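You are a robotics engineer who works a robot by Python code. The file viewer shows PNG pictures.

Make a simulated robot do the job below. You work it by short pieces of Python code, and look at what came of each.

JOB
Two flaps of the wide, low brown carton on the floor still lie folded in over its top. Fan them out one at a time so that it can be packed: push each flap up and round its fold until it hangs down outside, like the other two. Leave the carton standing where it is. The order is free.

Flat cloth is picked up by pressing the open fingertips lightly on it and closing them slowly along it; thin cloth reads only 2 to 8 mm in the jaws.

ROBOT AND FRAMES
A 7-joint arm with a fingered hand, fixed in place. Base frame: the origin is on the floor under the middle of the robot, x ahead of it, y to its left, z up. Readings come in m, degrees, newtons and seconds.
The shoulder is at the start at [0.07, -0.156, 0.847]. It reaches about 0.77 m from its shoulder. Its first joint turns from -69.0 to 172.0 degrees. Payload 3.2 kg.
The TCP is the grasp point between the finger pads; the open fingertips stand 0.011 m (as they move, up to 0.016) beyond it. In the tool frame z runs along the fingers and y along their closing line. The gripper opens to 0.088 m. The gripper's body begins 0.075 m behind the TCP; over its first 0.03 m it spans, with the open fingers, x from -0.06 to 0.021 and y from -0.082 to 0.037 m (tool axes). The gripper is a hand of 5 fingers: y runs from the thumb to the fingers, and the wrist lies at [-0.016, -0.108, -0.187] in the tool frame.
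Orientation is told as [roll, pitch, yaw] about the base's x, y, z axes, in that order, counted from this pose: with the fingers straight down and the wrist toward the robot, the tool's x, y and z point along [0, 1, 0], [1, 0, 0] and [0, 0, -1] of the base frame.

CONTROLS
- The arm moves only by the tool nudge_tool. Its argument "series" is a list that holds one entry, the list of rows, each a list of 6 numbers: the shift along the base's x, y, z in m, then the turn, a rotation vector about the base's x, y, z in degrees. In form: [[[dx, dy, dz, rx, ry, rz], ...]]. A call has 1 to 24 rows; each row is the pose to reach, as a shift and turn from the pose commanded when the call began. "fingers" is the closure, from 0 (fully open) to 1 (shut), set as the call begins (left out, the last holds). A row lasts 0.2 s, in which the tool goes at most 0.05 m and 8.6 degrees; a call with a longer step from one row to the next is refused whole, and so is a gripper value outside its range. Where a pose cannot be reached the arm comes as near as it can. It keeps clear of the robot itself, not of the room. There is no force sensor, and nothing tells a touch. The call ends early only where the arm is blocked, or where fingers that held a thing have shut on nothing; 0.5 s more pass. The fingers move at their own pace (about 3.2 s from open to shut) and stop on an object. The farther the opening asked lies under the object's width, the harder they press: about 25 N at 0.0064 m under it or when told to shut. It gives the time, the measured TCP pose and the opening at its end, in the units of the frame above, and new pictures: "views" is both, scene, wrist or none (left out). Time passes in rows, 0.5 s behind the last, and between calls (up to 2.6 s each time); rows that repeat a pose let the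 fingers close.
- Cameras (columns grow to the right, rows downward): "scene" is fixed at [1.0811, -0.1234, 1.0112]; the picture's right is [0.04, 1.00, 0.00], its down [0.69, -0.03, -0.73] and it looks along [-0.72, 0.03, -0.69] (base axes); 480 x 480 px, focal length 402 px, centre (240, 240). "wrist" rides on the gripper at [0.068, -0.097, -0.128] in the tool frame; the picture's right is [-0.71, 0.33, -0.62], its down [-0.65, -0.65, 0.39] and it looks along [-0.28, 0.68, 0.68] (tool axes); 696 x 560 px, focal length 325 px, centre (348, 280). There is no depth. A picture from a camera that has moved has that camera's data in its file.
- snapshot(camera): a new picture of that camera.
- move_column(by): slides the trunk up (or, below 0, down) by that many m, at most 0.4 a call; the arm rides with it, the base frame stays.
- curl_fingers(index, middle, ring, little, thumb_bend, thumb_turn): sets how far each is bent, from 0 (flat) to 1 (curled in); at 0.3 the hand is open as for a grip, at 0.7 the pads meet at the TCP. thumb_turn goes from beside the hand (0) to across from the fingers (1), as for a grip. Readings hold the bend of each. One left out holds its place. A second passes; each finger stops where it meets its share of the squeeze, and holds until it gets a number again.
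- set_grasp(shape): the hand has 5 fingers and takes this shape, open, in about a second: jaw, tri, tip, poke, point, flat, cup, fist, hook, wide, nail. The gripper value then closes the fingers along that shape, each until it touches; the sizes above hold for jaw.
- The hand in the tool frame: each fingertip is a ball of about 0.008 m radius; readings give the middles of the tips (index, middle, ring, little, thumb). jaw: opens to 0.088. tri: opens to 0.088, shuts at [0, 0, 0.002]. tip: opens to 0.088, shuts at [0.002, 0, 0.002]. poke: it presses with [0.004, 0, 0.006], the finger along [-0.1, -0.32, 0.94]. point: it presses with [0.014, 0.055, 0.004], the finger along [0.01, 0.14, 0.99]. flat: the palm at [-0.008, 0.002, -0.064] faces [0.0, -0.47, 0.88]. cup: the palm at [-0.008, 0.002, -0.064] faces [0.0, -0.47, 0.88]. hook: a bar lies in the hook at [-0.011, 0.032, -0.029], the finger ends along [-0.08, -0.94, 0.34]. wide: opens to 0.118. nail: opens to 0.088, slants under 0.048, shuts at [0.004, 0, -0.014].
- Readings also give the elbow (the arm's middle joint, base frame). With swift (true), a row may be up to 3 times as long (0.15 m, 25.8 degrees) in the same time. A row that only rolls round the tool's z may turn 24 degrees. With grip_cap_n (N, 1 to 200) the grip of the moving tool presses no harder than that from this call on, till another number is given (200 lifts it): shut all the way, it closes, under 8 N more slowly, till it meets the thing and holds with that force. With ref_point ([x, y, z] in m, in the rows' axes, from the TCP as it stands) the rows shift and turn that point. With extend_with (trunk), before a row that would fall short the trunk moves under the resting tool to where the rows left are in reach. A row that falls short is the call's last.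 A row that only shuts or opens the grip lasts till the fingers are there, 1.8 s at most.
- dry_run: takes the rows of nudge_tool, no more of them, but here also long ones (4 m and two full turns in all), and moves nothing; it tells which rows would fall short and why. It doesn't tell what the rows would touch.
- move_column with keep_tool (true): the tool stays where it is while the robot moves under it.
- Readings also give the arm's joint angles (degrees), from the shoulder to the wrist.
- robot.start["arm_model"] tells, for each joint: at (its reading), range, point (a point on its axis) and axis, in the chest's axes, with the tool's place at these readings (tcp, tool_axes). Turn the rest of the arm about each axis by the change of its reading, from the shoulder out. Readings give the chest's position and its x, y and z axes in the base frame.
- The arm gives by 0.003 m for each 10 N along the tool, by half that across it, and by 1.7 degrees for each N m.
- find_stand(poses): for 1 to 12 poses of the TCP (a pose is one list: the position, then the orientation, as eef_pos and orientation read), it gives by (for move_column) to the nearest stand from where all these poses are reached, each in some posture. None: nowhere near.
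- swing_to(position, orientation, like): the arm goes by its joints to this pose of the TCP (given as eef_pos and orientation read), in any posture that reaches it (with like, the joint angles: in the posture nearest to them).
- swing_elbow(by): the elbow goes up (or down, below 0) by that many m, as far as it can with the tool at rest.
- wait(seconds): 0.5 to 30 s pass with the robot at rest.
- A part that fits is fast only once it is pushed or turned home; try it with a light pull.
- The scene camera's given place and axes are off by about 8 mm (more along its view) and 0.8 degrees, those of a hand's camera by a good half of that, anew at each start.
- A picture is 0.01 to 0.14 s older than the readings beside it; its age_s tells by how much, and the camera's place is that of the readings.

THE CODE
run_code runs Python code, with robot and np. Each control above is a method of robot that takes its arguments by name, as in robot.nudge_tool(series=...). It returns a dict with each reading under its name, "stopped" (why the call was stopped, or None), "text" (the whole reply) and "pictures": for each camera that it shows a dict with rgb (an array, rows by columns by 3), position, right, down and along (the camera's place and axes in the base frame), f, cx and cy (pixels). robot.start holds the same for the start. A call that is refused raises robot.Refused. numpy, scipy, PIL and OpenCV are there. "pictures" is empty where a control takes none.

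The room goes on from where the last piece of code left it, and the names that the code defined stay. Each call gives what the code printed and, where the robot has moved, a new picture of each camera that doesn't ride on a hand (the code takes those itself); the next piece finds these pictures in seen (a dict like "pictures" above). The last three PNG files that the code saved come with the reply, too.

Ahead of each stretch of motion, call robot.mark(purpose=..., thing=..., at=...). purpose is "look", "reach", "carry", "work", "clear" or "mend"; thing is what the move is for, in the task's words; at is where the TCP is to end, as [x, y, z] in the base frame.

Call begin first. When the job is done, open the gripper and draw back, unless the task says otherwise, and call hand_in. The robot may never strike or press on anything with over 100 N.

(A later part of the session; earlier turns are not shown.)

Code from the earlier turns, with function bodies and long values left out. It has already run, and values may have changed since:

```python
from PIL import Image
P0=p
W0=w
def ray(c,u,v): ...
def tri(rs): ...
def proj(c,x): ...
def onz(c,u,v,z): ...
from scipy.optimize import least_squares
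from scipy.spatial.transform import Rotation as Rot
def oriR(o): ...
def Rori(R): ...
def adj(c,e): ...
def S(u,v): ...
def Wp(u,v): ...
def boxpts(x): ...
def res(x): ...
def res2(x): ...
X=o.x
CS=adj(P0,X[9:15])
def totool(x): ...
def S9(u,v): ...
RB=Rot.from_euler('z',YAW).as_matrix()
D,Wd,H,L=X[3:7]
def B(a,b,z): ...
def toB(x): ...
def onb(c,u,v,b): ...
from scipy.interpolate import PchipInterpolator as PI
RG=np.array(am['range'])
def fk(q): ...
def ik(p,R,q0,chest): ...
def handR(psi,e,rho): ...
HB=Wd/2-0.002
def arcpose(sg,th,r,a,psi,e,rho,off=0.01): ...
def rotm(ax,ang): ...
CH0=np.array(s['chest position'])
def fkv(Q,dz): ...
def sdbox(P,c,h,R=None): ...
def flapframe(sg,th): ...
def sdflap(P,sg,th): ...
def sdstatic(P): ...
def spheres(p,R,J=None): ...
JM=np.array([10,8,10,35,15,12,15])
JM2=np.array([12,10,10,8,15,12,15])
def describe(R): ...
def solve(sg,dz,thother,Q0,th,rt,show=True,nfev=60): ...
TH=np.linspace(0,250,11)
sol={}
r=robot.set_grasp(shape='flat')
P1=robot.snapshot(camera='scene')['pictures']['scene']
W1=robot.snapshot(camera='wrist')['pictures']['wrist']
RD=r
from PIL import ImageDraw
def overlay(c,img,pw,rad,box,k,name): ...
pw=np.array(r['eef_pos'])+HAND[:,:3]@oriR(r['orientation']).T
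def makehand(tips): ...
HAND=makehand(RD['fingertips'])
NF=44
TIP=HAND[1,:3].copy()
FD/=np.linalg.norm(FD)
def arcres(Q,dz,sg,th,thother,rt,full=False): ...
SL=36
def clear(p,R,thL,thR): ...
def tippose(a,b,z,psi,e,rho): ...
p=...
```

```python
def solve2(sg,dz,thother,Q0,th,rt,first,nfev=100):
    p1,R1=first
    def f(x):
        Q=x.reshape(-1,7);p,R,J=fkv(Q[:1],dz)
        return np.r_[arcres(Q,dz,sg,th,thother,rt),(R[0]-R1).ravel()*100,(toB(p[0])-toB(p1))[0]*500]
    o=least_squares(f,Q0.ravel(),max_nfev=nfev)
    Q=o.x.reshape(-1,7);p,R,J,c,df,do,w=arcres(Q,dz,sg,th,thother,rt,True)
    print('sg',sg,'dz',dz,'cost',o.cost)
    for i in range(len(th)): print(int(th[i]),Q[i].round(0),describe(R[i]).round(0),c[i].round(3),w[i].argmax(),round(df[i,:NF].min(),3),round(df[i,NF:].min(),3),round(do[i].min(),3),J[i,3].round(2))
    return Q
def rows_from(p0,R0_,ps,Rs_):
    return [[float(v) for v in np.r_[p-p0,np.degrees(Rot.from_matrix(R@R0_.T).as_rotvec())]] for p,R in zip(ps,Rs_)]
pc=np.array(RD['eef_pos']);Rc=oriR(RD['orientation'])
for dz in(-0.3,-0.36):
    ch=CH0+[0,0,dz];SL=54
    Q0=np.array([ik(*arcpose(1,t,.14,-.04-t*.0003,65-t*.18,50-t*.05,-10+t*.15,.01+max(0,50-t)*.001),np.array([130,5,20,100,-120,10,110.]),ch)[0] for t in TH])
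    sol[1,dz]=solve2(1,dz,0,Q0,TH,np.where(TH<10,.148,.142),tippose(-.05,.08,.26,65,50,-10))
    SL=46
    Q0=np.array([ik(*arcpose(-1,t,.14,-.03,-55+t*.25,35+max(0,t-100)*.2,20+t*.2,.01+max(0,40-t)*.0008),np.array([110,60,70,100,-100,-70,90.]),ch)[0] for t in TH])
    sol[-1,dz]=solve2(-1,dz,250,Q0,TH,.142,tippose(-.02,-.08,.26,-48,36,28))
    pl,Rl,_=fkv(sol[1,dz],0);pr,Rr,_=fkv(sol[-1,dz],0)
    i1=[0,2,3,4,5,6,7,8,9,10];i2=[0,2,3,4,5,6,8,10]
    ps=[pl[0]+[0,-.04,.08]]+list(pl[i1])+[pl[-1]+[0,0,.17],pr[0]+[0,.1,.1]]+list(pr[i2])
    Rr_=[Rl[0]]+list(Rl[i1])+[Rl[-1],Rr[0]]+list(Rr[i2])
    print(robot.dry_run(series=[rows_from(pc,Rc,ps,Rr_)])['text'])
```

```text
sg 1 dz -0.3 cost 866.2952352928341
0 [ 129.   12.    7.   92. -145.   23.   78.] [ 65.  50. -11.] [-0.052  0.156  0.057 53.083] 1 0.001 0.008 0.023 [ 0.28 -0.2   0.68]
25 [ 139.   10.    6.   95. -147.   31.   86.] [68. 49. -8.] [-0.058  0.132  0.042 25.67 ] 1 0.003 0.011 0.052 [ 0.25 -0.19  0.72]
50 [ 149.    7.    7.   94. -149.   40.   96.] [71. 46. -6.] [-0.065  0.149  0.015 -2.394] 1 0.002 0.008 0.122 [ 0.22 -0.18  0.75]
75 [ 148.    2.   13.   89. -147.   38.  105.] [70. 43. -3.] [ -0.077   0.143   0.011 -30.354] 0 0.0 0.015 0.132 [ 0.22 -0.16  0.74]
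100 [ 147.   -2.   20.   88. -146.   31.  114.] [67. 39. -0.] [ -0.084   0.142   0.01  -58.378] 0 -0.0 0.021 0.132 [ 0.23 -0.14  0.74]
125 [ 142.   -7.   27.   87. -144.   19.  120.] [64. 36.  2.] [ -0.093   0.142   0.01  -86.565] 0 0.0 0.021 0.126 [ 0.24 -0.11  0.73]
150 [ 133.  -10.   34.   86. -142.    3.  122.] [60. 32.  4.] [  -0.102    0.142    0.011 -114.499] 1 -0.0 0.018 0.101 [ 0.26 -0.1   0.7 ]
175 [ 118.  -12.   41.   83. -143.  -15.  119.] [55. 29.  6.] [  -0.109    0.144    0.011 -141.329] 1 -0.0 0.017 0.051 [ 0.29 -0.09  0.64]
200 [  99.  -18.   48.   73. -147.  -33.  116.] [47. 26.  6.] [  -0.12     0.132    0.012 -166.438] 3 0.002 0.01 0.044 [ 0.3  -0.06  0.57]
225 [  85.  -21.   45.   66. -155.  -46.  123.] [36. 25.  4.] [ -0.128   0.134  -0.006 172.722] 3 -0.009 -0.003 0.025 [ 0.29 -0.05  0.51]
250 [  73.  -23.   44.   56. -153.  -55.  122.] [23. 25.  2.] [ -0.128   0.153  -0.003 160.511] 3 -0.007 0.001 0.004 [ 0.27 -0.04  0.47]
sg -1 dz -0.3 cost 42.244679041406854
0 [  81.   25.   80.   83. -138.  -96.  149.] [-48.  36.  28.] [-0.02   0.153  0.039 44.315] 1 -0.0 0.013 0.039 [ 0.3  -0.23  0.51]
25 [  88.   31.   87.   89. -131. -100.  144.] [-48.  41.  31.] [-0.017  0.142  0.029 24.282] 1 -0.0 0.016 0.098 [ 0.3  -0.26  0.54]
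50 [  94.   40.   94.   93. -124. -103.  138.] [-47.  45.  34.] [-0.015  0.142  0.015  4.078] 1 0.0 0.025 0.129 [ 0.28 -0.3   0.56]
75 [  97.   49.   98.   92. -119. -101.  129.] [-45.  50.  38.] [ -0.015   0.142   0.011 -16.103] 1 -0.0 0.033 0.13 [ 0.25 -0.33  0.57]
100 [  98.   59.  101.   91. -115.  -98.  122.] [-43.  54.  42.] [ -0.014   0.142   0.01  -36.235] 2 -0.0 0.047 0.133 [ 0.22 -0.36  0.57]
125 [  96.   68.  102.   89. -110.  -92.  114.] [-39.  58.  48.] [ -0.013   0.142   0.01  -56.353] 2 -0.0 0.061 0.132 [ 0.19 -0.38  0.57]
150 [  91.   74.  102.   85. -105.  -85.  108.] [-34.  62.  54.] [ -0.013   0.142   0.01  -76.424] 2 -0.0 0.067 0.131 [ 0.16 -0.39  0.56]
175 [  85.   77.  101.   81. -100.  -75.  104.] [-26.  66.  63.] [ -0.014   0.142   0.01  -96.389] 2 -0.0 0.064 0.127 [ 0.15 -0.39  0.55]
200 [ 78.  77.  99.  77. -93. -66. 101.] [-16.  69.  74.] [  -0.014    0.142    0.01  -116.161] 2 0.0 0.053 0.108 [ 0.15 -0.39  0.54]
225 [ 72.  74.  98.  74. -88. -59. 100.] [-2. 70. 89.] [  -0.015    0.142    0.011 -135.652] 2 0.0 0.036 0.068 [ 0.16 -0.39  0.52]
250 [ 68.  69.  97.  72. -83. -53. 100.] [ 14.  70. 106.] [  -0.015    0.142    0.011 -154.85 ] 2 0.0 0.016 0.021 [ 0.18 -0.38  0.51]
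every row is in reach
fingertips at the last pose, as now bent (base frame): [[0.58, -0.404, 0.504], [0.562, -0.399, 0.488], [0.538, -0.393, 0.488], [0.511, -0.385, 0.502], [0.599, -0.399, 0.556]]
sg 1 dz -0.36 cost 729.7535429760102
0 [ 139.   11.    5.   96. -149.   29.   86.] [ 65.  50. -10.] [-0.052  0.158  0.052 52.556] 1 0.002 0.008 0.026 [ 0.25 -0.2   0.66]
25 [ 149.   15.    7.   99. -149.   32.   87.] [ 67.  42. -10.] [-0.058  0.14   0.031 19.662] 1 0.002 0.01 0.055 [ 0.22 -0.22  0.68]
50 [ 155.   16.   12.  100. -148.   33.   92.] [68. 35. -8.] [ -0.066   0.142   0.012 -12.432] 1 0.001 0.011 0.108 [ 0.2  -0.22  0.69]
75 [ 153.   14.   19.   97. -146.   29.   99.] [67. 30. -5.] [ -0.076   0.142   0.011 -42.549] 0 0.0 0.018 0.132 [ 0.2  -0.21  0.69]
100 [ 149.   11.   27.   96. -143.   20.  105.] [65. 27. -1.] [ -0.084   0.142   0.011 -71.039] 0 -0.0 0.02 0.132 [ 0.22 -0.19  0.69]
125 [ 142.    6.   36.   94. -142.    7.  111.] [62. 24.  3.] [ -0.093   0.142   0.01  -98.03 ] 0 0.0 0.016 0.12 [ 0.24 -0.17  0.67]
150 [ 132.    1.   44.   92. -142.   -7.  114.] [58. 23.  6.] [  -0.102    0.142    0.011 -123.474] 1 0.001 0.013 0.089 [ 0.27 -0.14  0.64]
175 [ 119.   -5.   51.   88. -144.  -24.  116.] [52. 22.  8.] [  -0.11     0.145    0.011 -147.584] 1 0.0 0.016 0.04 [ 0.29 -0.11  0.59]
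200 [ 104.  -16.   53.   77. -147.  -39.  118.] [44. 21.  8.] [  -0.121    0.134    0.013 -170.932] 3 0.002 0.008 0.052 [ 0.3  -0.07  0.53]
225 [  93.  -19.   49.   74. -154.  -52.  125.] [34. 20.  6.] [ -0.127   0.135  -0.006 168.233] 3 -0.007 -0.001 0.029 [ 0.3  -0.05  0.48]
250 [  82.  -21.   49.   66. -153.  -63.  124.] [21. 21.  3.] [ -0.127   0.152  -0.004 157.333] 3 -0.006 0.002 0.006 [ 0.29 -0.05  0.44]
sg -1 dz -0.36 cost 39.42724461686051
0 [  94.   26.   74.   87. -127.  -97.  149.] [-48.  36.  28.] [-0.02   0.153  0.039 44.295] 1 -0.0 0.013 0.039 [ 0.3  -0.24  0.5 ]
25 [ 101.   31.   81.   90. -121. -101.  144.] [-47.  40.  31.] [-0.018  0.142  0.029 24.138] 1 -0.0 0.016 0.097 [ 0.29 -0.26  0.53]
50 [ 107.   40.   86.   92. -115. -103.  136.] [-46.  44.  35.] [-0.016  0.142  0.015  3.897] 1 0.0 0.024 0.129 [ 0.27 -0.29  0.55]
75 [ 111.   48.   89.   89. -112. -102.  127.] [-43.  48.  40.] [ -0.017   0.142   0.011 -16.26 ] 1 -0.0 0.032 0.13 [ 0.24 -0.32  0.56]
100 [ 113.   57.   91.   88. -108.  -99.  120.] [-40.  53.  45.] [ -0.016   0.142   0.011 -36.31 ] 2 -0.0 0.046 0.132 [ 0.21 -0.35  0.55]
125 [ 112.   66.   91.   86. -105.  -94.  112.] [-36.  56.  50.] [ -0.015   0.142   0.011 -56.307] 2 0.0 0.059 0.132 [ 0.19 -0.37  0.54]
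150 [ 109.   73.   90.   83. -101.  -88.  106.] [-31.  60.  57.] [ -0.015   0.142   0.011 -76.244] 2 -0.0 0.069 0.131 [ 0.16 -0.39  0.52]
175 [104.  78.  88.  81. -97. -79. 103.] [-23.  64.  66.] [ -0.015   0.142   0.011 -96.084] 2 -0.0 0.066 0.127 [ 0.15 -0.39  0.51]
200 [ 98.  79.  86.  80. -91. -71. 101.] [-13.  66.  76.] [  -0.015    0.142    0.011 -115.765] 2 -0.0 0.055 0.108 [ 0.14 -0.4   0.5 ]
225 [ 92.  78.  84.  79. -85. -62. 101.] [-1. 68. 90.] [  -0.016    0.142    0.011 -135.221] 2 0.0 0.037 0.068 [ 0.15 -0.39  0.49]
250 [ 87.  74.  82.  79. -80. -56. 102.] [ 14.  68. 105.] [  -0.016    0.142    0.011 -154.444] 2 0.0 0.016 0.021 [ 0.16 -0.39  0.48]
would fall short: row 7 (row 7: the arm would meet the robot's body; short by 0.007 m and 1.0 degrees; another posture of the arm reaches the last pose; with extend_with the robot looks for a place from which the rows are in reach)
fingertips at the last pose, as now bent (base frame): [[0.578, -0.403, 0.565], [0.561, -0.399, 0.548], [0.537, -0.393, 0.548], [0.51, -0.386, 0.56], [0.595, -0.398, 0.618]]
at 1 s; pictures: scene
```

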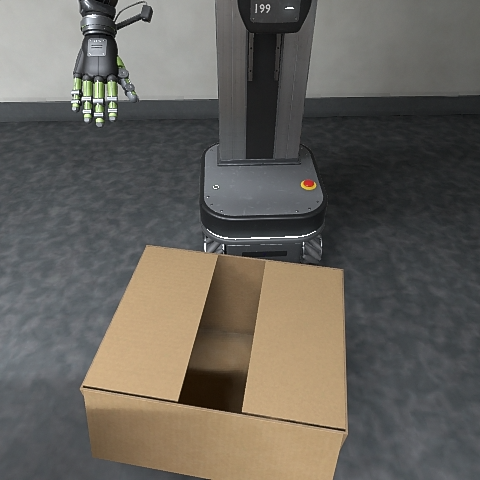

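```python
def contactpose(sg,th,r,a,psi,e,rho,gap=0.0):
    # middle fingertip at radius r; slide along the flap normal until the fingers touch
    t=np.radians(th);n=RB@np.array([0,-sg*np.sin(t),-np.cos(t)])
    p,R=arcpose(sg,th,r,a,psi,e,rho,0.0)
    offs=np.arange(0.13,0,-0.0005);ps=p+offs[:,None]*n
    P,rad=spheres(ps,np.tile(R,(len(ps),1,1)));d=(sdflap(P,sg,np.full(len(ps),float(th)))-rad)[:,:NF].min(1)
    # come from the flap side (largest penetration) outward: first offset with clearance
    loc=(P[:,:4]-np.array([0,sg*HB,H]))@(RB.T@n)
    ok=(d>=gap)&(loc.min(1)>0.009)
    i=np.where(ok)[0].max()
    return ps[i],R
def report(sg,K,ths,dz,q,thother):
    f=PI(K[:,0],K);out=[]
    for th in ths:
        p,R=contactpose(sg,*f(th));q,e=ik(p,R,q,CH0+[0,0,dz])
        _,_,J=fkv(q[None],dz);P,rad=spheres(p[None],R[None],J)
        df=(sdflap(P,sg,np.array([th*1.]))-rad)[0];do=(sdflap(P,-sg,np.array([thother*1.]))-rad)[0];ds=(sdstatic(P)-rad)[0]
        i=df.argmin();loc=(P[0,i]-[0,sg*HB,H])@flapframe(sg,np.array([th*1.]))[0]
        print(int(th),p.round(3),q.round(0),round(e,1),'c',i,loc[:2].round(3),'body',round(df[NF:].min(),3),'oth',round(do.min(),3),'st',round(ds.min(),3))
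        out.append((p,R))
    return out,q
KL=np.array([[0,.150,-.05,68,50,-12],[50,.143,-.06,66,46,-6],[100,.143,-.072,60,42,4],[150,.143,-.095,51,38,16],[200,.152,-.118,37,38,28],[250,.150,-.122,15,41,36]])
KR=np.array([[0,.146,-.02,-48,36,28],[100,.142,-.02,-42,53,42],[175,.142,-.02,-26,65,63],[225,.142,-.02,-4,69,86],[250,.142,-.02,14,69,103]])
aL,q=report(1,KL,np.arange(0,251,12.5),-.3,np.array([129,12,7,92,-145,23,78.]),0)
aR,q=report(-1,KR,np.arange(0,251,25),-.3,np.array([81,25,80,83,-138,-96,149.]),250)
for dz in(-.26,-.3,-.33):
    up=np.array([0,0,-dz])
    seq=[(aL[0][0]+[0,-.04,.08],aL[0][1])]+[aL[i] for i in(0,4,6,8,10,12,14,16,18,20)]+[(aL[-1][0]+[0,0,.17],aL[-1][1]),(aR[0][0]+[0,.1,.1],aR[0][1])]+[aR[i] for i in(0,2,3,4,5,6,8,10)]
    print(dz,robot.dry_run(series=[rows_from(pc,Rc,[a+up for a,b in seq],[b for a,b in seq])])['text'].split('\n')[0])
```

```text
0 [ 0.537 -0.099  0.256] [ 126.   12.    8.   89. -146.   25.   76.] 0.0 c 11 [-0.09   0.186] body 0.009 oth 0.021 st 0.044
12 [ 0.533 -0.1    0.304] [ 135.   11.    5.   93. -145.   29.   79.] 0.0 c 9 [-0.089  0.183] body 0.008 oth 0.064 st 0.044
25 [ 0.53  -0.09   0.344] [ 142.    9.    4.   95. -144.   32.   84.] 0.0 c 8 [-0.089  0.18 ] body 0.007 oth 0.101 st 0.064
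37 [ 0.529 -0.071  0.379] [ 147.    6.    4.   96. -143.   35.   89.] 0.0 c 8 [-0.092  0.181] body 0.006 oth 0.14 st 0.092
50 [ 0.529 -0.045  0.408] [ 150.    2.    5.   96. -141.   37.   95.] 0.0 c 7 [-0.093  0.174] body 0.003 oth 0.176 st 0.119
62 [ 0.528 -0.017  0.427] [ 153.   -2.    7.   95. -139.   38.  101.] 0.0 c 0 [-0.087  0.146] body 0.006 oth 0.201 st 0.134
75 [0.528 0.014 0.44 ] [ 154.   -6.    9.   94. -137.   37.  108.] 0.0 c 0 [-0.09   0.147] body 0.009 oth 0.223 st 0.135
87 [0.527 0.048 0.447] [ 155.  -10.   11.   93. -134.   36.  114.] 0.0 c 0 [-0.092  0.148] body 0.011 oth 0.242 st 0.135
100 [0.526 0.084 0.448] [ 155.  -14.   13.   91. -131.   34.  121.] 0.0 c 0 [-0.096  0.15 ] body 0.013 oth 0.259 st 0.136
112 [0.525 0.122 0.441] [ 154.  -19.   16.   89. -128.   30.  127.] 0.0 c 0 [-0.1    0.153] body 0.014 oth 0.273 st 0.134
125 [0.522 0.158 0.427] [ 152.  -23.   18.   88. -126.   26.  133.] 0.0 c 0 [-0.105  0.155] body 0.015 oth 0.279 st 0.127
137 [0.518 0.192 0.406] [ 148.  -23.   24.   86. -137.   17.  147.] 0.0 c 0 [-0.11   0.156] body 0.016 oth 0.283 st 0.112
150 [0.513 0.22  0.383] [ 142.  -23.   29.   83. -159.   10.  172.] 1.6 c 1 [-0.095  0.143] body 0.021 oth 0.284 st 0.099
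162 [0.508 0.245 0.357] [ 136.  -23.   31.   83. -157.    3.  172.] 14.1 c 1 [-0.102  0.144] body 0.028 oth 0.268 st 0.088
175 [0.502 0.266 0.328] [119. -15.  48.  76. -94. -25.  95.] 0.1 c 1 [-0.109  0.147] body 0.035 oth 0.264 st 0.077
187 [0.496 0.281 0.304] [ 115.  -20.   47.   73. -100.  -27.  108.] 0.0 c 3 [-0.117  0.097] body 0.037 oth 0.263 st 0.062
200 [0.493 0.292 0.284] [ 110.  -23.   47.   69. -106.  -32.  117.] 0.0 c 3 [-0.126  0.103] body 0.032 oth 0.256 st 0.055
212 [0.492 0.299 0.262] [ 101.  -23.   52.   65. -114.  -39.  122.] 0.0 c 3 [-0.133  0.11 ] body 0.027 oth 0.24 st 0.052
225 [0.491 0.3   0.238] [  91.  -23.   56.   60. -123.  -47.  125.] 0.0 c 3 [-0.14   0.119] body 0.024 oth 0.218 st 0.051
237 [0.49  0.295 0.215] [  82.  -23.   61.   56. -130.  -53.  128.] 0.0 c 3 [-0.147  0.129] body 0.022 oth 0.202 st 0.046
250 [0.49  0.28  0.194] [  78.  -23.   61.   54. -133.  -57.  134.] 0.0 c 3 [-0.153  0.138] body 0.021 oth 0.194 st 0.034
0 [ 0.579 -0.106  0.258] [  81.   26.   78.   83. -139.  -95.  150.] 0.0 c 32 [-0.08   0.187] body 0.004 oth 0.116 st 0.032
25 [ 0.579 -0.109  0.348] [  89.   31.   85.   90. -130. -100.  144.] 0.0 c 29 [-0.067  0.179] body 0.018 oth 0.197 st 0.097
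50 [ 0.572 -0.147  0.42 ] [  96.   41.   91.   96. -123. -103.  138.] 0.0 c 18 [-0.04   0.181] body 0.025 oth 0.291 st 0.13
75 [ 0.562 -0.202  0.462] [  99.   52.   95.   99. -118. -102.  131.] 0.0 c 2 [-0.044  0.139] body 0.033 oth 0.37 st 0.131
100 [ 0.552 -0.263  0.477] [ 101.   63.   97.   99. -113.  -98.  124.] 0.0 c 2 [-0.044  0.14 ] body 0.047 oth 0.435 st 0.132
125 [ 0.541 -0.322  0.466] [  99.   72.   98.   96. -109.  -92.  117.] 0.0 c 2 [-0.044  0.14 ] body 0.061 oth 0.488 st 0.131
150 [ 0.533 -0.369  0.432] [  96.   79.   96.   93. -104.  -84.  110.] 0.0 c 2 [-0.044  0.141] body 0.068 oth 0.525 st 0.13
175 [ 0.529 -0.394  0.381] [ 92.  82.  93.  89. -99. -74. 106.] 0.0 c 2 [-0.044  0.141] body 0.065 oth 0.539 st 0.126
200 [ 0.53  -0.395  0.326] [ 86.  82.  89.  85. -93. -64. 104.] 0.0 c 2 [-0.044  0.141] body 0.053 oth 0.533 st 0.107
225 [ 0.534 -0.37   0.278] [ 81.  80.  86.  83. -88. -55. 103.] 0.0 c 2 [-0.044  0.141] body 0.036 oth 0.509 st 0.065
250 [ 0.541 -0.327  0.248] [ 77.  76.  84.  82. -82. -49. 102.] 0.0 c 1 [-0.02   0.142] body 0.013 oth 0.477 st 0.02
-0.26 would fall short: row 6, 7, 8, 9, 10, 11, 12, 13, 14, 15, 16 (row 6: the arm would meet the robot's body; short by 0.029 m and 4.0 degrees; another posture of the arm reaches the last pose; with extend_with the robot looks for a place from which the rows are in reach)
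-0.3 would fall short: row 6, 7, 8, 9, 10, 11, 12, 13, 14, 15, 16, 17, 18, 19, 20, 21 (row 6: the arm would meet the robot's body; short by 0.029 m and 4.0 degrees; another posture of the arm reaches the last pose; with extend_with the robot looks for a place from which the rows are in reach)
-0.33 would fall short: row 6, 7, 8, 9, 10, 11, 12, 13, 14, 15, 16, 17, 18, 19, 20, 21 (row 6: the arm would meet the robot's body; short by 0.009 m and 1.0 degrees; another posture of the arm reaches the last pose; with extend_with the robot looks for a place from which the rows are in reach)
at 1 s; pictures: scene
```

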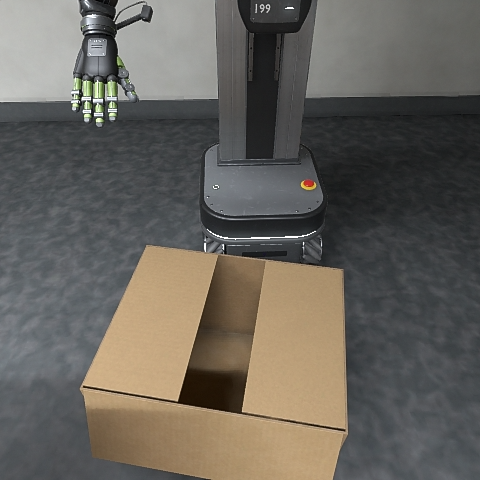

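```python
def ikel(p,R,q0,dz,ez):
    ch=CH0+[0,0,dz]
    def f(q):
        a,b,J=fk(q)
        return np.r_[(a+ch-p)*1000,np.degrees(Rot.from_matrix(b@R.T).as_rotvec())*3,(q[2]-ez)*.1]
    o=least_squares(f,np.clip(q0,RG[:,0]+.01,RG[:,1]-.01),bounds=(RG[:,0],RG[:,1]))
    return o.x,np.linalg.norm(o.fun[:6])
for dz in(-.26,-.32):
  for j3 in(60,80):
    q=np.array([90,25,j3,90,-60,-50,0.]);print(dz,j3)
    for i in range(0,21,2):
        q,e=ikel(*aL[i],q,dz,j3);print(' ',i*12.5,q.round(0),round(e,1),(fk(q)[2][3]+CH0+[0,0,dz]).round(2))
```

```text
-0.26 60
  0.0 [ 94.  46.  60.  85. -70. -33. -40.] 0.0 [ 0.26 -0.32  0.59]
  25.0 [107.  51.  60.  95. -69. -40. -32.] 0.0 [ 0.24 -0.33  0.63]
  50.0 [115.  46.  60.  97. -66. -43. -20.] 0.0 [ 0.25 -0.32  0.66]
  75.0 [120.  38.  60.  96. -66. -41.  -5.] 0.0 [ 0.26 -0.29  0.68]
  100.0 [121.  27.  60.  93. -70. -36.  15.] 0.0 [ 0.28 -0.25  0.69]
  125.0 [118.  14.  60.  89. -82. -31.  41.] 0.0 [ 0.29 -0.19  0.69]
  150.0 [ 111.    2.   60.   82. -100.  -31.   71.] 0.0 [ 0.31 -0.14  0.66]
  175.0 [ 101.   -8.   60.   74. -115.  -35.   94.] 0.0 [ 0.31 -0.1   0.62]
  200.0 [  91.  -16.   60.   65. -126.  -41.  111.] 0.0 [ 0.3  -0.06  0.58]
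  225.0 [  79.  -23.   60.   53. -133.  -47.  122.] 0.0 [ 0.28 -0.04  0.53]
  250.0 [  61.  -23.   74.   44. -152.  -56.  127.] 0.5 [ 0.26 -0.03  0.48]
-0.26 80
  0.0 [ 80.  49.  80.  85. -84. -42. -36.] 0.0 [ 0.25 -0.33  0.55]
  25.0 [ 91.  54.  80.  95. -81. -49. -29.] 0.0 [ 0.24 -0.34  0.59]
  50.0 [100.  50.  80.  97. -79. -52. -16.] 0.0 [ 0.25 -0.33  0.61]
  75.0 [104.  42.  80.  96. -81. -51.  -0.] 0.0 [ 0.27 -0.3   0.63]
  100.0 [104.  32.  80.  93. -87. -49.  19.] 0.0 [ 0.29 -0.26  0.64]
  125.0 [101.  20.  80.  89. -99. -46.  41.] 0.0 [ 0.31 -0.22  0.63]
  150.0 [  93.    8.   80.   82. -115.  -45.   63.] 0.0 [ 0.32 -0.17  0.6 ]
  175.0 [  83.   -2.   80.   74. -130.  -48.   82.] 0.0 [ 0.31 -0.12  0.55]
  200.0 [  74.  -10.   80.   65. -142.  -51.   98.] 0.0 [ 0.3  -0.08  0.52]
  225.0 [  65.  -18.   80.   53. -151.  -54.  110.] 0.0 [ 0.27 -0.05  0.49]
  250.0 [  58.  -23.   80.   43. -158.  -57.  123.] 0.0 [ 0.25 -0.04  0.47]
-0.32 60
  0.0 [103.  49.  60.  90. -69. -40. -37.] 0.0 [ 0.25 -0.33  0.55]
  25.0 [115.  51.  60.  95. -64. -47. -31.] 0.0 [ 0.23 -0.34  0.59]
  50.0 [123.  45.  60.  95. -60. -49. -21.] 0.0 [ 0.24 -0.32  0.62]
  75.0 [127.  36.  60.  93. -57. -46.  -8.] 0.0 [ 0.25 -0.28  0.65]
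  100.0 [128.  25.  60.  90. -58. -41.  10.] 0.0 [ 0.26 -0.24  0.66]
  125.0 [126.  13.  60.  87. -67. -35.  33.] 0.0 [ 0.28 -0.19  0.66]
  150.0 [120.   2.  60.  83. -84. -32.  62.] 0.0 [ 0.29 -0.14  0.64]
  175.0 [ 112.   -8.   60.   77. -102.  -35.   89.] 0.0 [ 0.3  -0.1   0.61]
  200.0 [ 103.  -15.   60.   71. -114.  -41.  110.] 0.0 [ 0.3  -0.07  0.57]
  225.0 [  93.  -21.   60.   63. -122.  -49.  123.] 0.0 [ 0.29 -0.04  0.53]
  250.0 [  83.  -23.   60.   58. -128.  -57.  135.] 0.0 [ 0.29 -0.04  0.49]
-0.32 80
  0.0 [ 88.  52.  80.  90. -81. -48. -34.] 0.0 [ 0.24 -0.34  0.52]
  25.0 [ 99.  55.  80.  95. -76. -55. -28.] 0.0 [ 0.23 -0.34  0.55]
  50.0 [108.  49.  80.  95. -73. -58. -16.] 0.0 [ 0.24 -0.33  0.58]
  75.0 [112.  41.  80.  93. -73. -56.  -2.] 0.0 [ 0.26 -0.3   0.6 ]
  100.0 [112.  30.  80.  90. -78. -53.  16.] 0.0 [ 0.28 -0.26  0.61]
  125.0 [109.  19.  80.  87. -89. -49.  37.] 0.0 [ 0.3  -0.21  0.6 ]
  150.0 [ 103.    9.   80.   83. -104.  -47.   60.] 0.0 [ 0.31 -0.17  0.58]
  175.0 [  94.   -1.   80.   77. -119.  -50.   81.] 0.0 [ 0.32 -0.12  0.54]
  200.0 [  85.   -9.   80.   71. -132.  -55.   98.] 0.0 [ 0.31 -0.09  0.5 ]
  225.0 [  76.  -15.   80.   63. -142.  -60.  111.] 0.0 [ 0.29 -0.07  0.47]
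  250.0 [  68.  -17.   80.   58. -150.  -65.  124.] 0.0 [ 0.28 -0.06  0.44]
at 1 s; pictures: none, as the robot has not moved
```

```python
KL=np.array([[0,.149,-.05,68,50,-14],[50,.143,-.055,66,47,-12],[100,.143,-.068,60,43,0],[150,.146,-.09,50,40,12],[200,.160,-.11,35,41,22],[250,.152,-.115,14,42,34]])
DZ=-.33
aL,q=report(1,KL,np.arange(0,251,12.5),DZ,np.array([88,52,80,90,-81,-48,-34.]),0)
sl=np.radians(52);fdir=RB@np.array([0.1,np.cos(sl),-np.sin(sl)])
low=aL[0][0]+[0,0,-.009];RL0=aL[0][1];hover=low-0.11*fdir+RB@[0,-.006,0]
for t in np.linspace(0,1,6):
    d=clear(hover+(low-hover)*t,RL0,0,0);print(round(t,1),[(round(x.min(),3),int(x.argmin())) for x in d])
print(hover,toB(hover+RL0@TIP))
high=hover-[0,0,DZ]
ql,e=ikel(high,RL0,np.array([88,52,80,90,-81,-48,-34.]),0,78);print(ql,e)
Qs=np.linspace(np.array(RD['joint angles']),ql,9);print(fkv(Qs,0)[0])
```

```text
0 [ 0.54  -0.099  0.256] [ 89.  52.  80.  91. -81. -49. -35.] 0.0 c 11 [-0.09   0.186] body 0.01 oth 0.022 st 0.042
12 [ 0.538 -0.102  0.305] [ 94.  54.  82.  93. -79. -54. -34.] 0.0 c 9 [-0.087  0.183] body 0.009 oth 0.064 st 0.046
25 [ 0.538 -0.093  0.346] [ 99.  54.  83.  94. -77. -58. -31.] 0.0 c 8 [-0.086  0.18 ] body 0.01 oth 0.101 st 0.065
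37 [ 0.538 -0.075  0.382] [102.  51.  84.  93. -76. -60. -27.] 0.0 c 8 [-0.088  0.181] body 0.009 oth 0.139 st 0.093
50 [ 0.54  -0.049  0.411] [105.  47.  85.  91. -75. -62. -22.] 0.0 c 7 [-0.088  0.174] body 0.007 oth 0.178 st 0.119
62 [ 0.54  -0.021  0.43 ] [108.  43.  85.  90. -75. -62. -16.] 0.0 c 0 [-0.082  0.145] body 0.009 oth 0.206 st 0.134
75 [0.538 0.01  0.442] [109.  39.  85.  89. -75. -61.  -8.] 0.0 c 0 [-0.085  0.146] body 0.011 oth 0.227 st 0.135
87 [0.535 0.044 0.448] [111.  34.  84.  88. -76. -59.   1.] 0.0 c 0 [-0.089  0.147] body 0.013 oth 0.245 st 0.135
100 [0.533 0.081 0.448] [112.  29.  83.  86. -78. -57.  11.] 0.0 c 0 [-0.092  0.149] body 0.014 oth 0.248 st 0.136
112 [0.531 0.117 0.442] [112.  23.  81.  85. -80. -54.  20.] 0.0 c 0 [-0.096  0.152] body 0.015 oth 0.248 st 0.135
125 [0.528 0.154 0.429] [112.  17.  79.  83. -84. -51.  31.] 0.0 c 0 [-0.101  0.154] body 0.015 oth 0.244 st 0.13
137 [0.524 0.189 0.409] [112.  11.  76.  81. -88. -48.  43.] 0.0 c 0 [-0.106  0.158] body 0.016 oth 0.239 st 0.117
150 [0.52  0.219 0.386] [111.   5.  74.  78. -92. -46.  54.] 0.0 c 1 [-0.09   0.146] body 0.019 oth 0.235 st 0.105
162 [0.515 0.244 0.359] [109.  -1.  71.  75. -96. -44.  65.] 0.0 c 1 [-0.096  0.149] body 0.025 oth 0.231 st 0.096
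175 [0.51  0.267 0.33 ] [ 106.   -8.   68.   71. -100.  -44.   75.] 0.0 c 1 [-0.102  0.154] body 0.032 oth 0.225 st 0.087
187 [0.505 0.282 0.301] [ 103.  -13.   66.   67. -104.  -44.   85.] 0.0 c 2 [-0.103  0.135] body 0.041 oth 0.22 st 0.072
200 [0.502 0.293 0.278] [ 101.  -17.   63.   63. -107.  -46.   95.] 0.0 c 3 [-0.116  0.109] body 0.034 oth 0.217 st 0.062
212 [0.499 0.298 0.256] [  98.  -21.   61.   60. -110.  -47.  104.] 0.0 c 3 [-0.124  0.114] body 0.029 oth 0.215 st 0.057
225 [0.498 0.299 0.232] [  92.  -23.   61.   57. -115.  -50.  112.] 0.0 c 3 [-0.132  0.122] body 0.024 oth 0.206 st 0.055
237 [0.497 0.293 0.21 ] [  86.  -23.   64.   55. -124.  -55.  120.] 0.0 c 3 [-0.139  0.131] body 0.02 oth 0.191 st 0.047
250 [0.497 0.279 0.192] [  84.  -23.   62.   56. -126.  -58.  130.] 0.0 c 3 [-0.146  0.139] body 0.017 oth 0.185 st 0.033
0.0 [(np.float64(0.041), 1), (np.float64(0.039), 44), (np.float64(0.049), 44)]
0.2 [(np.float64(0.024), 1), (np.float64(0.036), 46), (np.float64(0.042), 44)]
0.4 [(np.float64(0.014), 0), (np.float64(0.032), 47), (np.float64(0.04), 44)]
0.6 [(np.float64(0.011), 6), (np.float64(0.03), 48), (np.float64(0.042), 44)]
0.8 [(np.float64(0.008), 9), (np.float64(0.026), 50), (np.float64(0.044), 44)]
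1.0 [(np.float64(0.005), 12), (np.float64(0.014), 58), (np.float64(0.033), 61)]
[ 0.5138 -0.1688  0.3334] [-0.061   0.0072  0.3393]
[101.8583  66.2324  78.      97.5785 -72.484  -59.0939 -42.4512] 3.56501945166391e-13
[[ 0.2941 -0.333   0.6198]
 [ 0.2789 -0.2895  0.5336]
 [ 0.2729 -0.2271  0.4739]
 [ 0.2847 -0.157   0.4442]
 [ 0.3182 -0.0938  0.4456]
 [ 0.3704 -0.0537  0.4757]
 [ 0.4312 -0.0507  0.528 ]
 [ 0.4848 -0.0907  0.5936]
 [ 0.5138 -0.1688  0.6634]]
at 1 s; pictures: none, as the robot has not moved
```

```python
F=lambda v:[float(x) for x in v]
robot.mark(purpose='reach',thing='left flap of the carton',at=F(low))
try:
    RD=robot.swing_to(position=F(high),orientation=F(Rori(RL0)),like=F(ql));print(RD['text'])
except robot.Refused as e: print('refused',e)
print(high,Rori(RL0))
```

```text
time: 4.9
eef_pos: [0.5145, -0.1699, 0.6622]
orientation: [-8.8, 6.6, 65.9]
grip_width: 0.0
shape: flat
bend: [0.0, 0.0, 0.02, 0.02, 0.86, 0.0]
fingertips: [[0.0115, 0.08, -0.0214], [-0.011, 0.0896, -0.0198], [-0.0338, 0.0787, -0.0198], [-0.0576, 0.0597, -0.0312], [0.0378, 0.0426, -0.0418]]
joint angles: [106.2, 65.8, 73.1, 97.6, -70.7, -58.3, -42.7]
elbow: [0.1921, -0.3707, 0.8719]
trunk travel left (down, up): [-0.472, 0.368]
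chest position: [-0.0006, -0.0019, 0.8472]
chest axes: [[1.0, 0.0, -0.0007], [0.0, 1.0, 0.0015], [0.0007, -0.0015, 1.0]]
[ 0.5138 -0.1688  0.6634] [-9.0044  6.4974 65.9931]
at 5 s; pictures: scene
```

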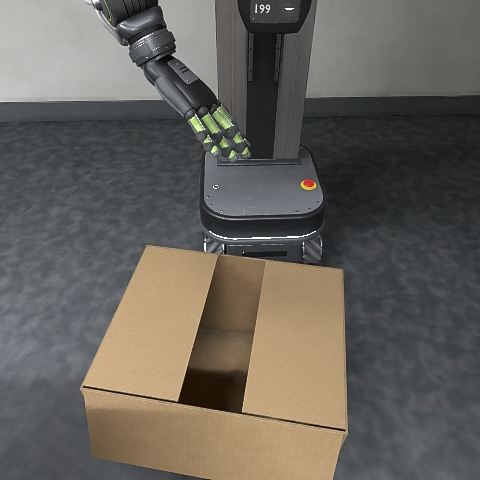

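```python
HAND=makehand(RD['fingertips']);TIP=HAND[1,:3].copy()
W2=robot.snapshot(camera='wrist')['pictures']['wrist'];RD2=RD;P2=seen['scene']
def flapcorners(sg,th):
    t=np.radians(th);u=np.array([0,-sg*np.cos(t),np.sin(t)])
    return [B(*(np.array([a,sg*HB,H])+r*u)) for a,r in((-D/2+.006,0),(-D/2+.006,L-.002),(D/2-.006,L-.002),(D/2-.006,0))]
def drawbox(c,img,k,name,thL=(0,),thR=(0,),box=None):
    box=box or (0,0,img.shape[1],img.shape[0])
    im=Image.fromarray(img).crop(box).resize(((box[2]-box[0])*k,(box[3]-box[1])*k),Image.BICUBIC);d=ImageDraw.Draw(im)
    def poly(ps,col):
        for a,b in zip(ps,ps[1:]+ps[:1]):
            for t in np.linspace(0,1,25):
                x=a+(b-a)*t
                if (x-c['position'])@c['along']>.02:
                    u=(proj(c,x)-box[:2])*k;d.ellipse([u[0]-1.5,u[1]-1.5,u[0]+1.5,u[1]+1.5],fill=col)
    bp=boxpts(X);poly([bp[n] for n in('Rhn','Rhf','Lhf','Lhn')],'cyan')
    for sg,tt in((1,thL),(-1,thR)):
        for t,col in zip(tt,('red','lime','yellow','magenta')): poly(flapcorners(sg,t),col)
    im.save(name)
drawbox(W2,W2['rgb'],2,'wrist.png')
aL,q=report(1,KL,np.arange(0,251,12.5),DZ,np.array([88,52,80,90,-81,-48,-34.]),0)
aR,q=report(-1,KR,np.arange(0,251,25),DZ,np.array([81,25,80,83,-138,-96,149.]),250)
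up=np.array([0,0,-DZ])
seq=[aL[i] for i in(0,2,4,6,8,10,12,14,16,18,20)]+[(aL[-1][0]+[0,0,.17],aL[-1][1]),(aR[0][0]+[0,.1,.1],aR[0][1])]+[aR[i] for i in(0,2,3,4,5,6,8,10)]
print(robot.dry_run(series=[rows_from(high,RL0,[a+up for a,b in seq],[b for a,b in seq])])['text'].split('\n')[0])
```

```text
0 [ 0.539 -0.105  0.263] [ 90.  53.  80.  91. -80. -50. -36.] 0.0 c 19 [-0.064  0.182] body 0.008 oth 0.027 st 0.049
12 [ 0.538 -0.106  0.307] [ 94.  55.  82.  93. -78. -54. -35.] 0.0 c 18 [-0.062  0.181] body 0.008 oth 0.064 st 0.057
25 [ 0.537 -0.096  0.346] [ 99.  54.  83.  94. -77. -58. -32.] 0.0 c 18 [-0.064  0.183] body 0.008 oth 0.1 st 0.074
37 [ 0.538 -0.077  0.38 ] [102.  52.  84.  93. -76. -60. -27.] 0.0 c 17 [-0.063  0.176] body 0.007 oth 0.139 st 0.1
50 [ 0.539 -0.052  0.408] [105.  48.  85.  92. -75. -62. -22.] 0.0 c 1 [-0.055  0.143] body 0.007 oth 0.176 st 0.123
62 [ 0.539 -0.025  0.425] [107.  44.  85.  91. -75. -62. -16.] 0.0 c 1 [-0.057  0.143] body 0.012 oth 0.2 st 0.134
75 [0.537 0.008 0.437] [109.  40.  85.  90. -76. -60.  -8.] 0.0 c 1 [-0.06   0.143] body 0.013 oth 0.221 st 0.134
87 [0.534 0.042 0.442] [110.  35.  84.  89. -77. -58.   2.] 0.0 c 0 [-0.088  0.144] body 0.015 oth 0.239 st 0.135
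100 [0.531 0.078 0.442] [111.  30.  82.  88. -79. -56.  11.] 0.0 c 0 [-0.092  0.145] body 0.017 oth 0.244 st 0.135
112 [0.528 0.115 0.435] [112.  24.  81.  87. -81. -53.  21.] 0.0 c 0 [-0.097  0.147] body 0.017 oth 0.244 st 0.129
125 [0.524 0.15  0.423] [112.  19.  79.  85. -85. -50.  32.] 0.0 c 0 [-0.102  0.15 ] body 0.018 oth 0.241 st 0.124
137 [0.52  0.185 0.404] [111.  12.  76.  83. -89. -47.  44.] 0.0 c 0 [-0.107  0.153] body 0.019 oth 0.236 st 0.11
150 [0.516 0.216 0.38 ] [110.   6.  74.  80. -94. -45.  55.] 0.0 c 0 [-0.112  0.157] body 0.019 oth 0.231 st 0.097
162 [0.511 0.243 0.353] [108.  -1.  71.  77. -98. -45.  66.] 0.0 c 1 [-0.096  0.149] body 0.022 oth 0.226 st 0.089
175 [0.505 0.265 0.327] [ 106.   -7.   69.   73. -102.  -45.   77.] 0.0 c 2 [-0.099  0.129] body 0.03 oth 0.223 st 0.083
187 [0.5   0.283 0.3  ] [ 103.  -12.   66.   68. -106.  -45.   86.] 0.0 c 2 [-0.107  0.135] body 0.04 oth 0.218 st 0.071
200 [0.497 0.295 0.278] [ 100.  -17.   65.   64. -108.  -47.   95.] 0.0 c 3 [-0.122  0.109] body 0.035 oth 0.217 st 0.065
212 [0.495 0.303 0.255] [  97.  -21.   62.   60. -111.  -48.  104.] 0.0 c 3 [-0.13   0.117] body 0.031 oth 0.215 st 0.061
225 [0.494 0.305 0.23 ] [  89.  -23.   65.   56. -120.  -53.  111.] 0.0 c 3 [-0.138  0.126] body 0.027 oth 0.2 st 0.06
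237 [0.493 0.298 0.206] [  82.  -23.   68.   54. -129.  -57.  118.] 0.0 c 3 [-0.146  0.136] body 0.023 oth 0.184 st 0.052
250 [0.493 0.283 0.187] [  79.  -22.   66.   55. -131.  -60.  129.] 0.0 c 3 [-0.152  0.145] body 0.02 oth 0.177 st 0.037
0 [ 0.579 -0.102  0.259] [  84.   26.   80.   86. -137.  -98.  148.] 0.0 c 20 [-0.051  0.186] body 0.009 oth 0.113 st 0.033
25 [ 0.579 -0.105  0.347] [  92.   31.   87.   90. -128. -103.  143.] 0.0 c 18 [-0.041  0.179] body 0.021 oth 0.193 st 0.095
50 [ 0.573 -0.144  0.417] [  98.   40.   93.   94. -122. -105.  136.] 0.0 c 17 [-0.036  0.173] body 0.026 oth 0.286 st 0.13
75 [ 0.563 -0.196  0.458] [ 102.   50.   97.   96. -116. -104.  130.] 0.0 c 1 [-0.02   0.142] body 0.036 oth 0.362 st 0.128
100 [ 0.553 -0.257  0.473] [ 103.   60.   99.   96. -112. -101.  123.] 0.0 c 1 [-0.02   0.142] body 0.049 oth 0.428 st 0.127
125 [ 0.542 -0.316  0.462] [ 102.   70.   99.   94. -108.  -96.  116.] 0.0 c 1 [-0.02   0.142] body 0.059 oth 0.481 st 0.125
150 [ 0.534 -0.362  0.428] [  99.   77.   98.   91. -103.  -88.  110.] 0.0 c 1 [-0.02   0.142] body 0.062 oth 0.517 st 0.122
175 [ 0.53  -0.387  0.38 ] [ 94.  81.  95.  89. -99. -79. 107.] 0.0 c 2 [-0.044  0.134] body 0.06 oth 0.532 st 0.118
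200 [ 0.531 -0.389  0.328] [ 89.  82.  91.  86. -94. -69. 105.] 0.0 c 2 [-0.044  0.135] body 0.051 oth 0.528 st 0.104
225 [ 0.535 -0.366  0.281] [ 84.  81.  88.  86. -89. -60. 104.] 0.0 c 2 [-0.044  0.137] body 0.035 oth 0.506 st 0.064
250 [ 0.541 -0.325  0.25 ] [ 80.  78.  86.  85. -83. -53. 103.] 0.0 c 2 [-0.044  0.14 ] body 0.015 oth 0.475 st 0.019
every row is in reach
at 5 s; pictures: scene, wrist.png
```

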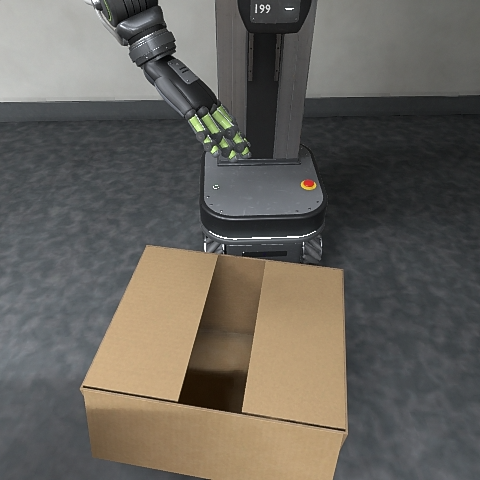

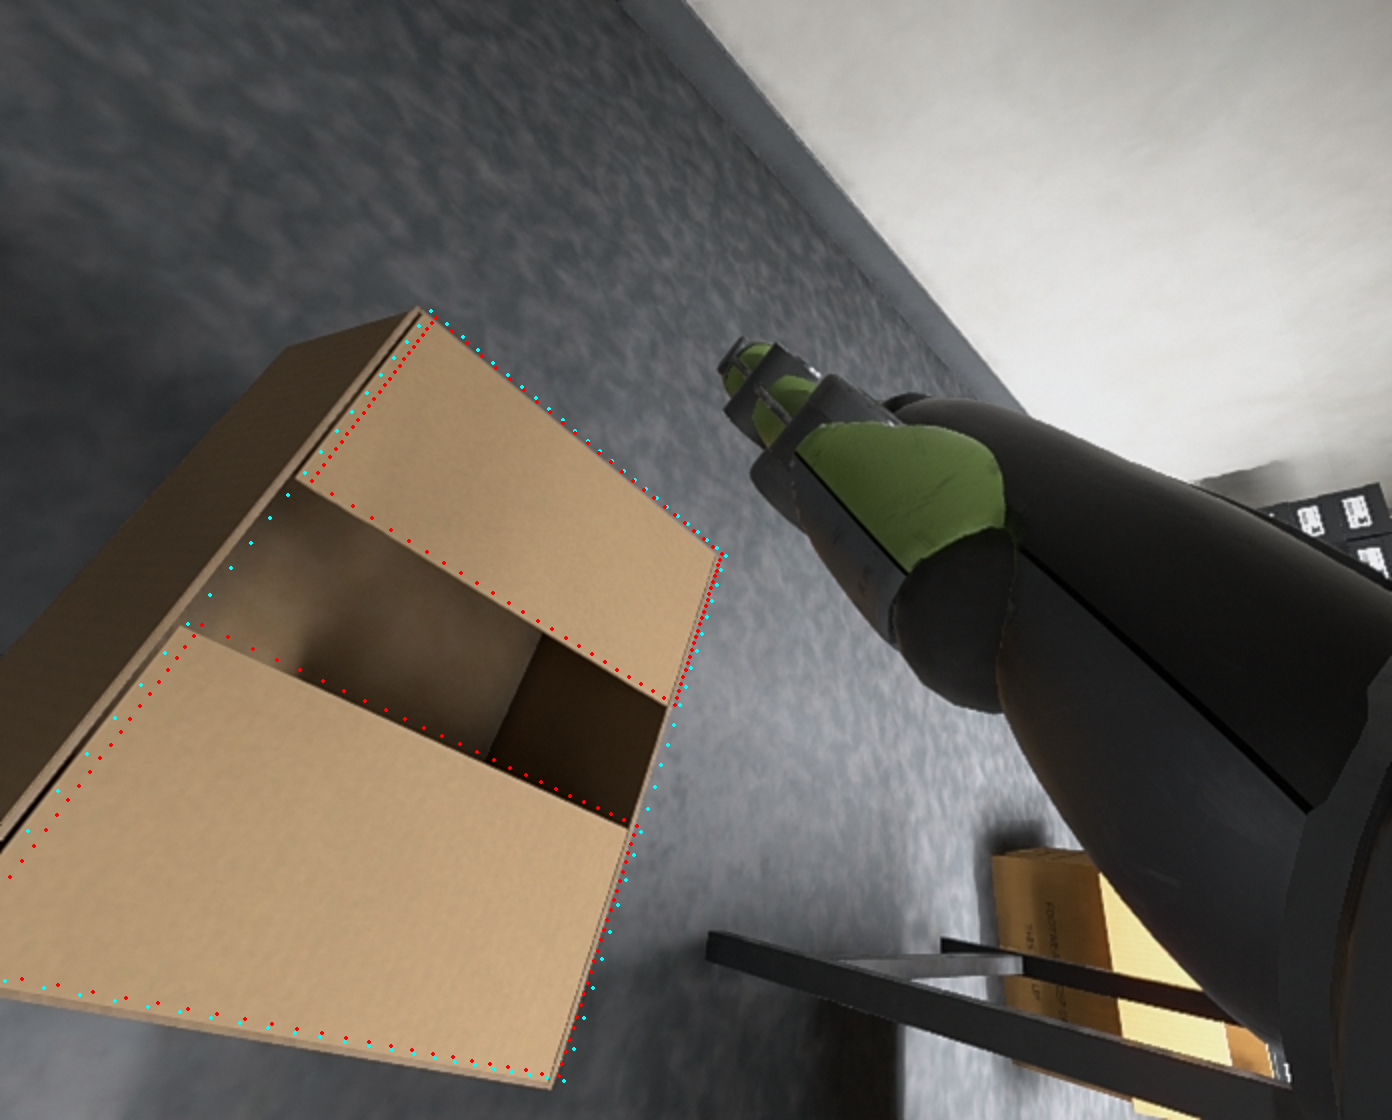

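```python
def adjW(c,e):
    M=np.stack([c['right'],c['down'],c['along']],1)@np.stack([W0['right'],W0['down'],W0['along']],1).T
    return adj(c,np.r_[M@e[:3],M@e[3:]])
obsW2={k:np.array(v)/2 for k,v in dict(Lhn=(419,306),Lhf=(721,554),Rhf=(552,1089),Lfn=(295,477),Lff=(666,707),Rfn=(181,625),Rff=(627,828)).items()}
def res3(x):
    r=list(res2(x));b=boxpts(x);c=adjW(W2,x[15:21])
    for k,v in obsW2.items(): r+=list((proj(c,b[k])-v)/0.8)
    return np.array(r)
o=least_squares(res3,X);print(o.x[:9],np.degrees(o.x[2]));print(o.x[9:12],np.degrees(o.x[12:15]),o.x[15:18],np.degrees(o.x[18:]));print(o.fun.round(1))
if np.abs(o.x[[0,1,5]]-X[[0,1,5]]).max()<0.01:
    RD=robot.move_column(by=DZ);print(RD['text'])
X=o.x;C=np.array([X[0],X[1],0]);YAW=X[2];RB=Rot.from_euler('z',YAW).as_matrix();D,Wd,H,L=X[3:7];HB=Wd/2-.002;CS=adj(P0,X[9:15])
def look(thL=(0,),thR=(0,)):
    global PS,PW
    PS=robot.snapshot(camera='scene')['pictures']['scene'];PW=robot.snapshot(camera='wrist')['pictures']['wrist']
    drawbox(CS,PS['rgb'],3,'scene.png',thL,thR,box=(0,100,480,480));drawbox(adjW(PW,X[15:21]),PW['rgb'],2,'wrist.png',thL,thR)
look()
pw=np.array(RD['eef_pos'])+makehand(RD['fingertips'])[:,:3]@oriR(RD['orientation']).T
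idx=list(range(4))+list(range(44,63))
overlay(CS,PS['rgb'],pw[idx],HAND[idx,3],(120,170,280,330),8,'hand.png')
```

```text
[ 0.6113 -0.1176 -0.2057  0.3598  0.4618  0.3202  0.1757  0.0006  0.0005] -11.78380555622918
[-0.0086  0.0032 -0.0127] [ 0.3851 -0.906  -0.1294] [ 0.0017 -0.0026 -0.0048] [-0.3225 -0.0855 -0.0078]
[ 0.1  0.3 -0.7  0.4 -0.8 -0.5  0.3  0.4 -0.2 -0.1 -0.2 -0.6  0.3 -0.7
  0.2 -0.4  0.4 -1.6 -0.3  0.8 -0.2 -0.7 -1.7  0.6  1.1  0.5 -0.1  0.3
  0.2  0.7  0.8 -0.1 -0.2 -0.1 -1.4  0.5 -2.1  0.8 -1.8 -0.3  0.6 -0.9
 -1.6 -0.9 -0.2 -0.   0.1  0.5  0.6  0.5  0.9  0.5  0.4  0.6  0.3 -0.2
 -1.   0.6 -0.4 -0.5  0.5  0.6  0.5 -0.6  0.2 -0.3  0.4  0.6]
time: 9.7
eef_pos: [0.5128, -0.1691, 0.3333]
orientation: [-8.8, 6.6, 65.9]
grip_width: 0.0
shape: flat
bend: [0.01, 0.0, 0.01, 0.02, 0.86, 0.0]
fingertips: [[0.0126, 0.0792, -0.0206], [-0.011, 0.0896, -0.0198], [-0.0344, 0.0797, -0.0209], [-0.0573, 0.0612, -0.0327], [0.0378, 0.0426, -0.0418]]
joint angles: [105.4, 66.0, 73.9, 97.7, -71.1, -58.4, -42.6]
elbow: [0.1941, -0.3706, 0.5436]
trunk travel left (down, up): [-0.142, 0.698]
chest position: [0.0002, -0.0013, 0.5184]
chest axes: [[1.0, 0.0, -0.0007], [0.0, 1.0, 0.0015], [0.0007, -0.0015, 1.0]]
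at 10 s; pictures: scene, scene.png, wrist.png, hand.png
```

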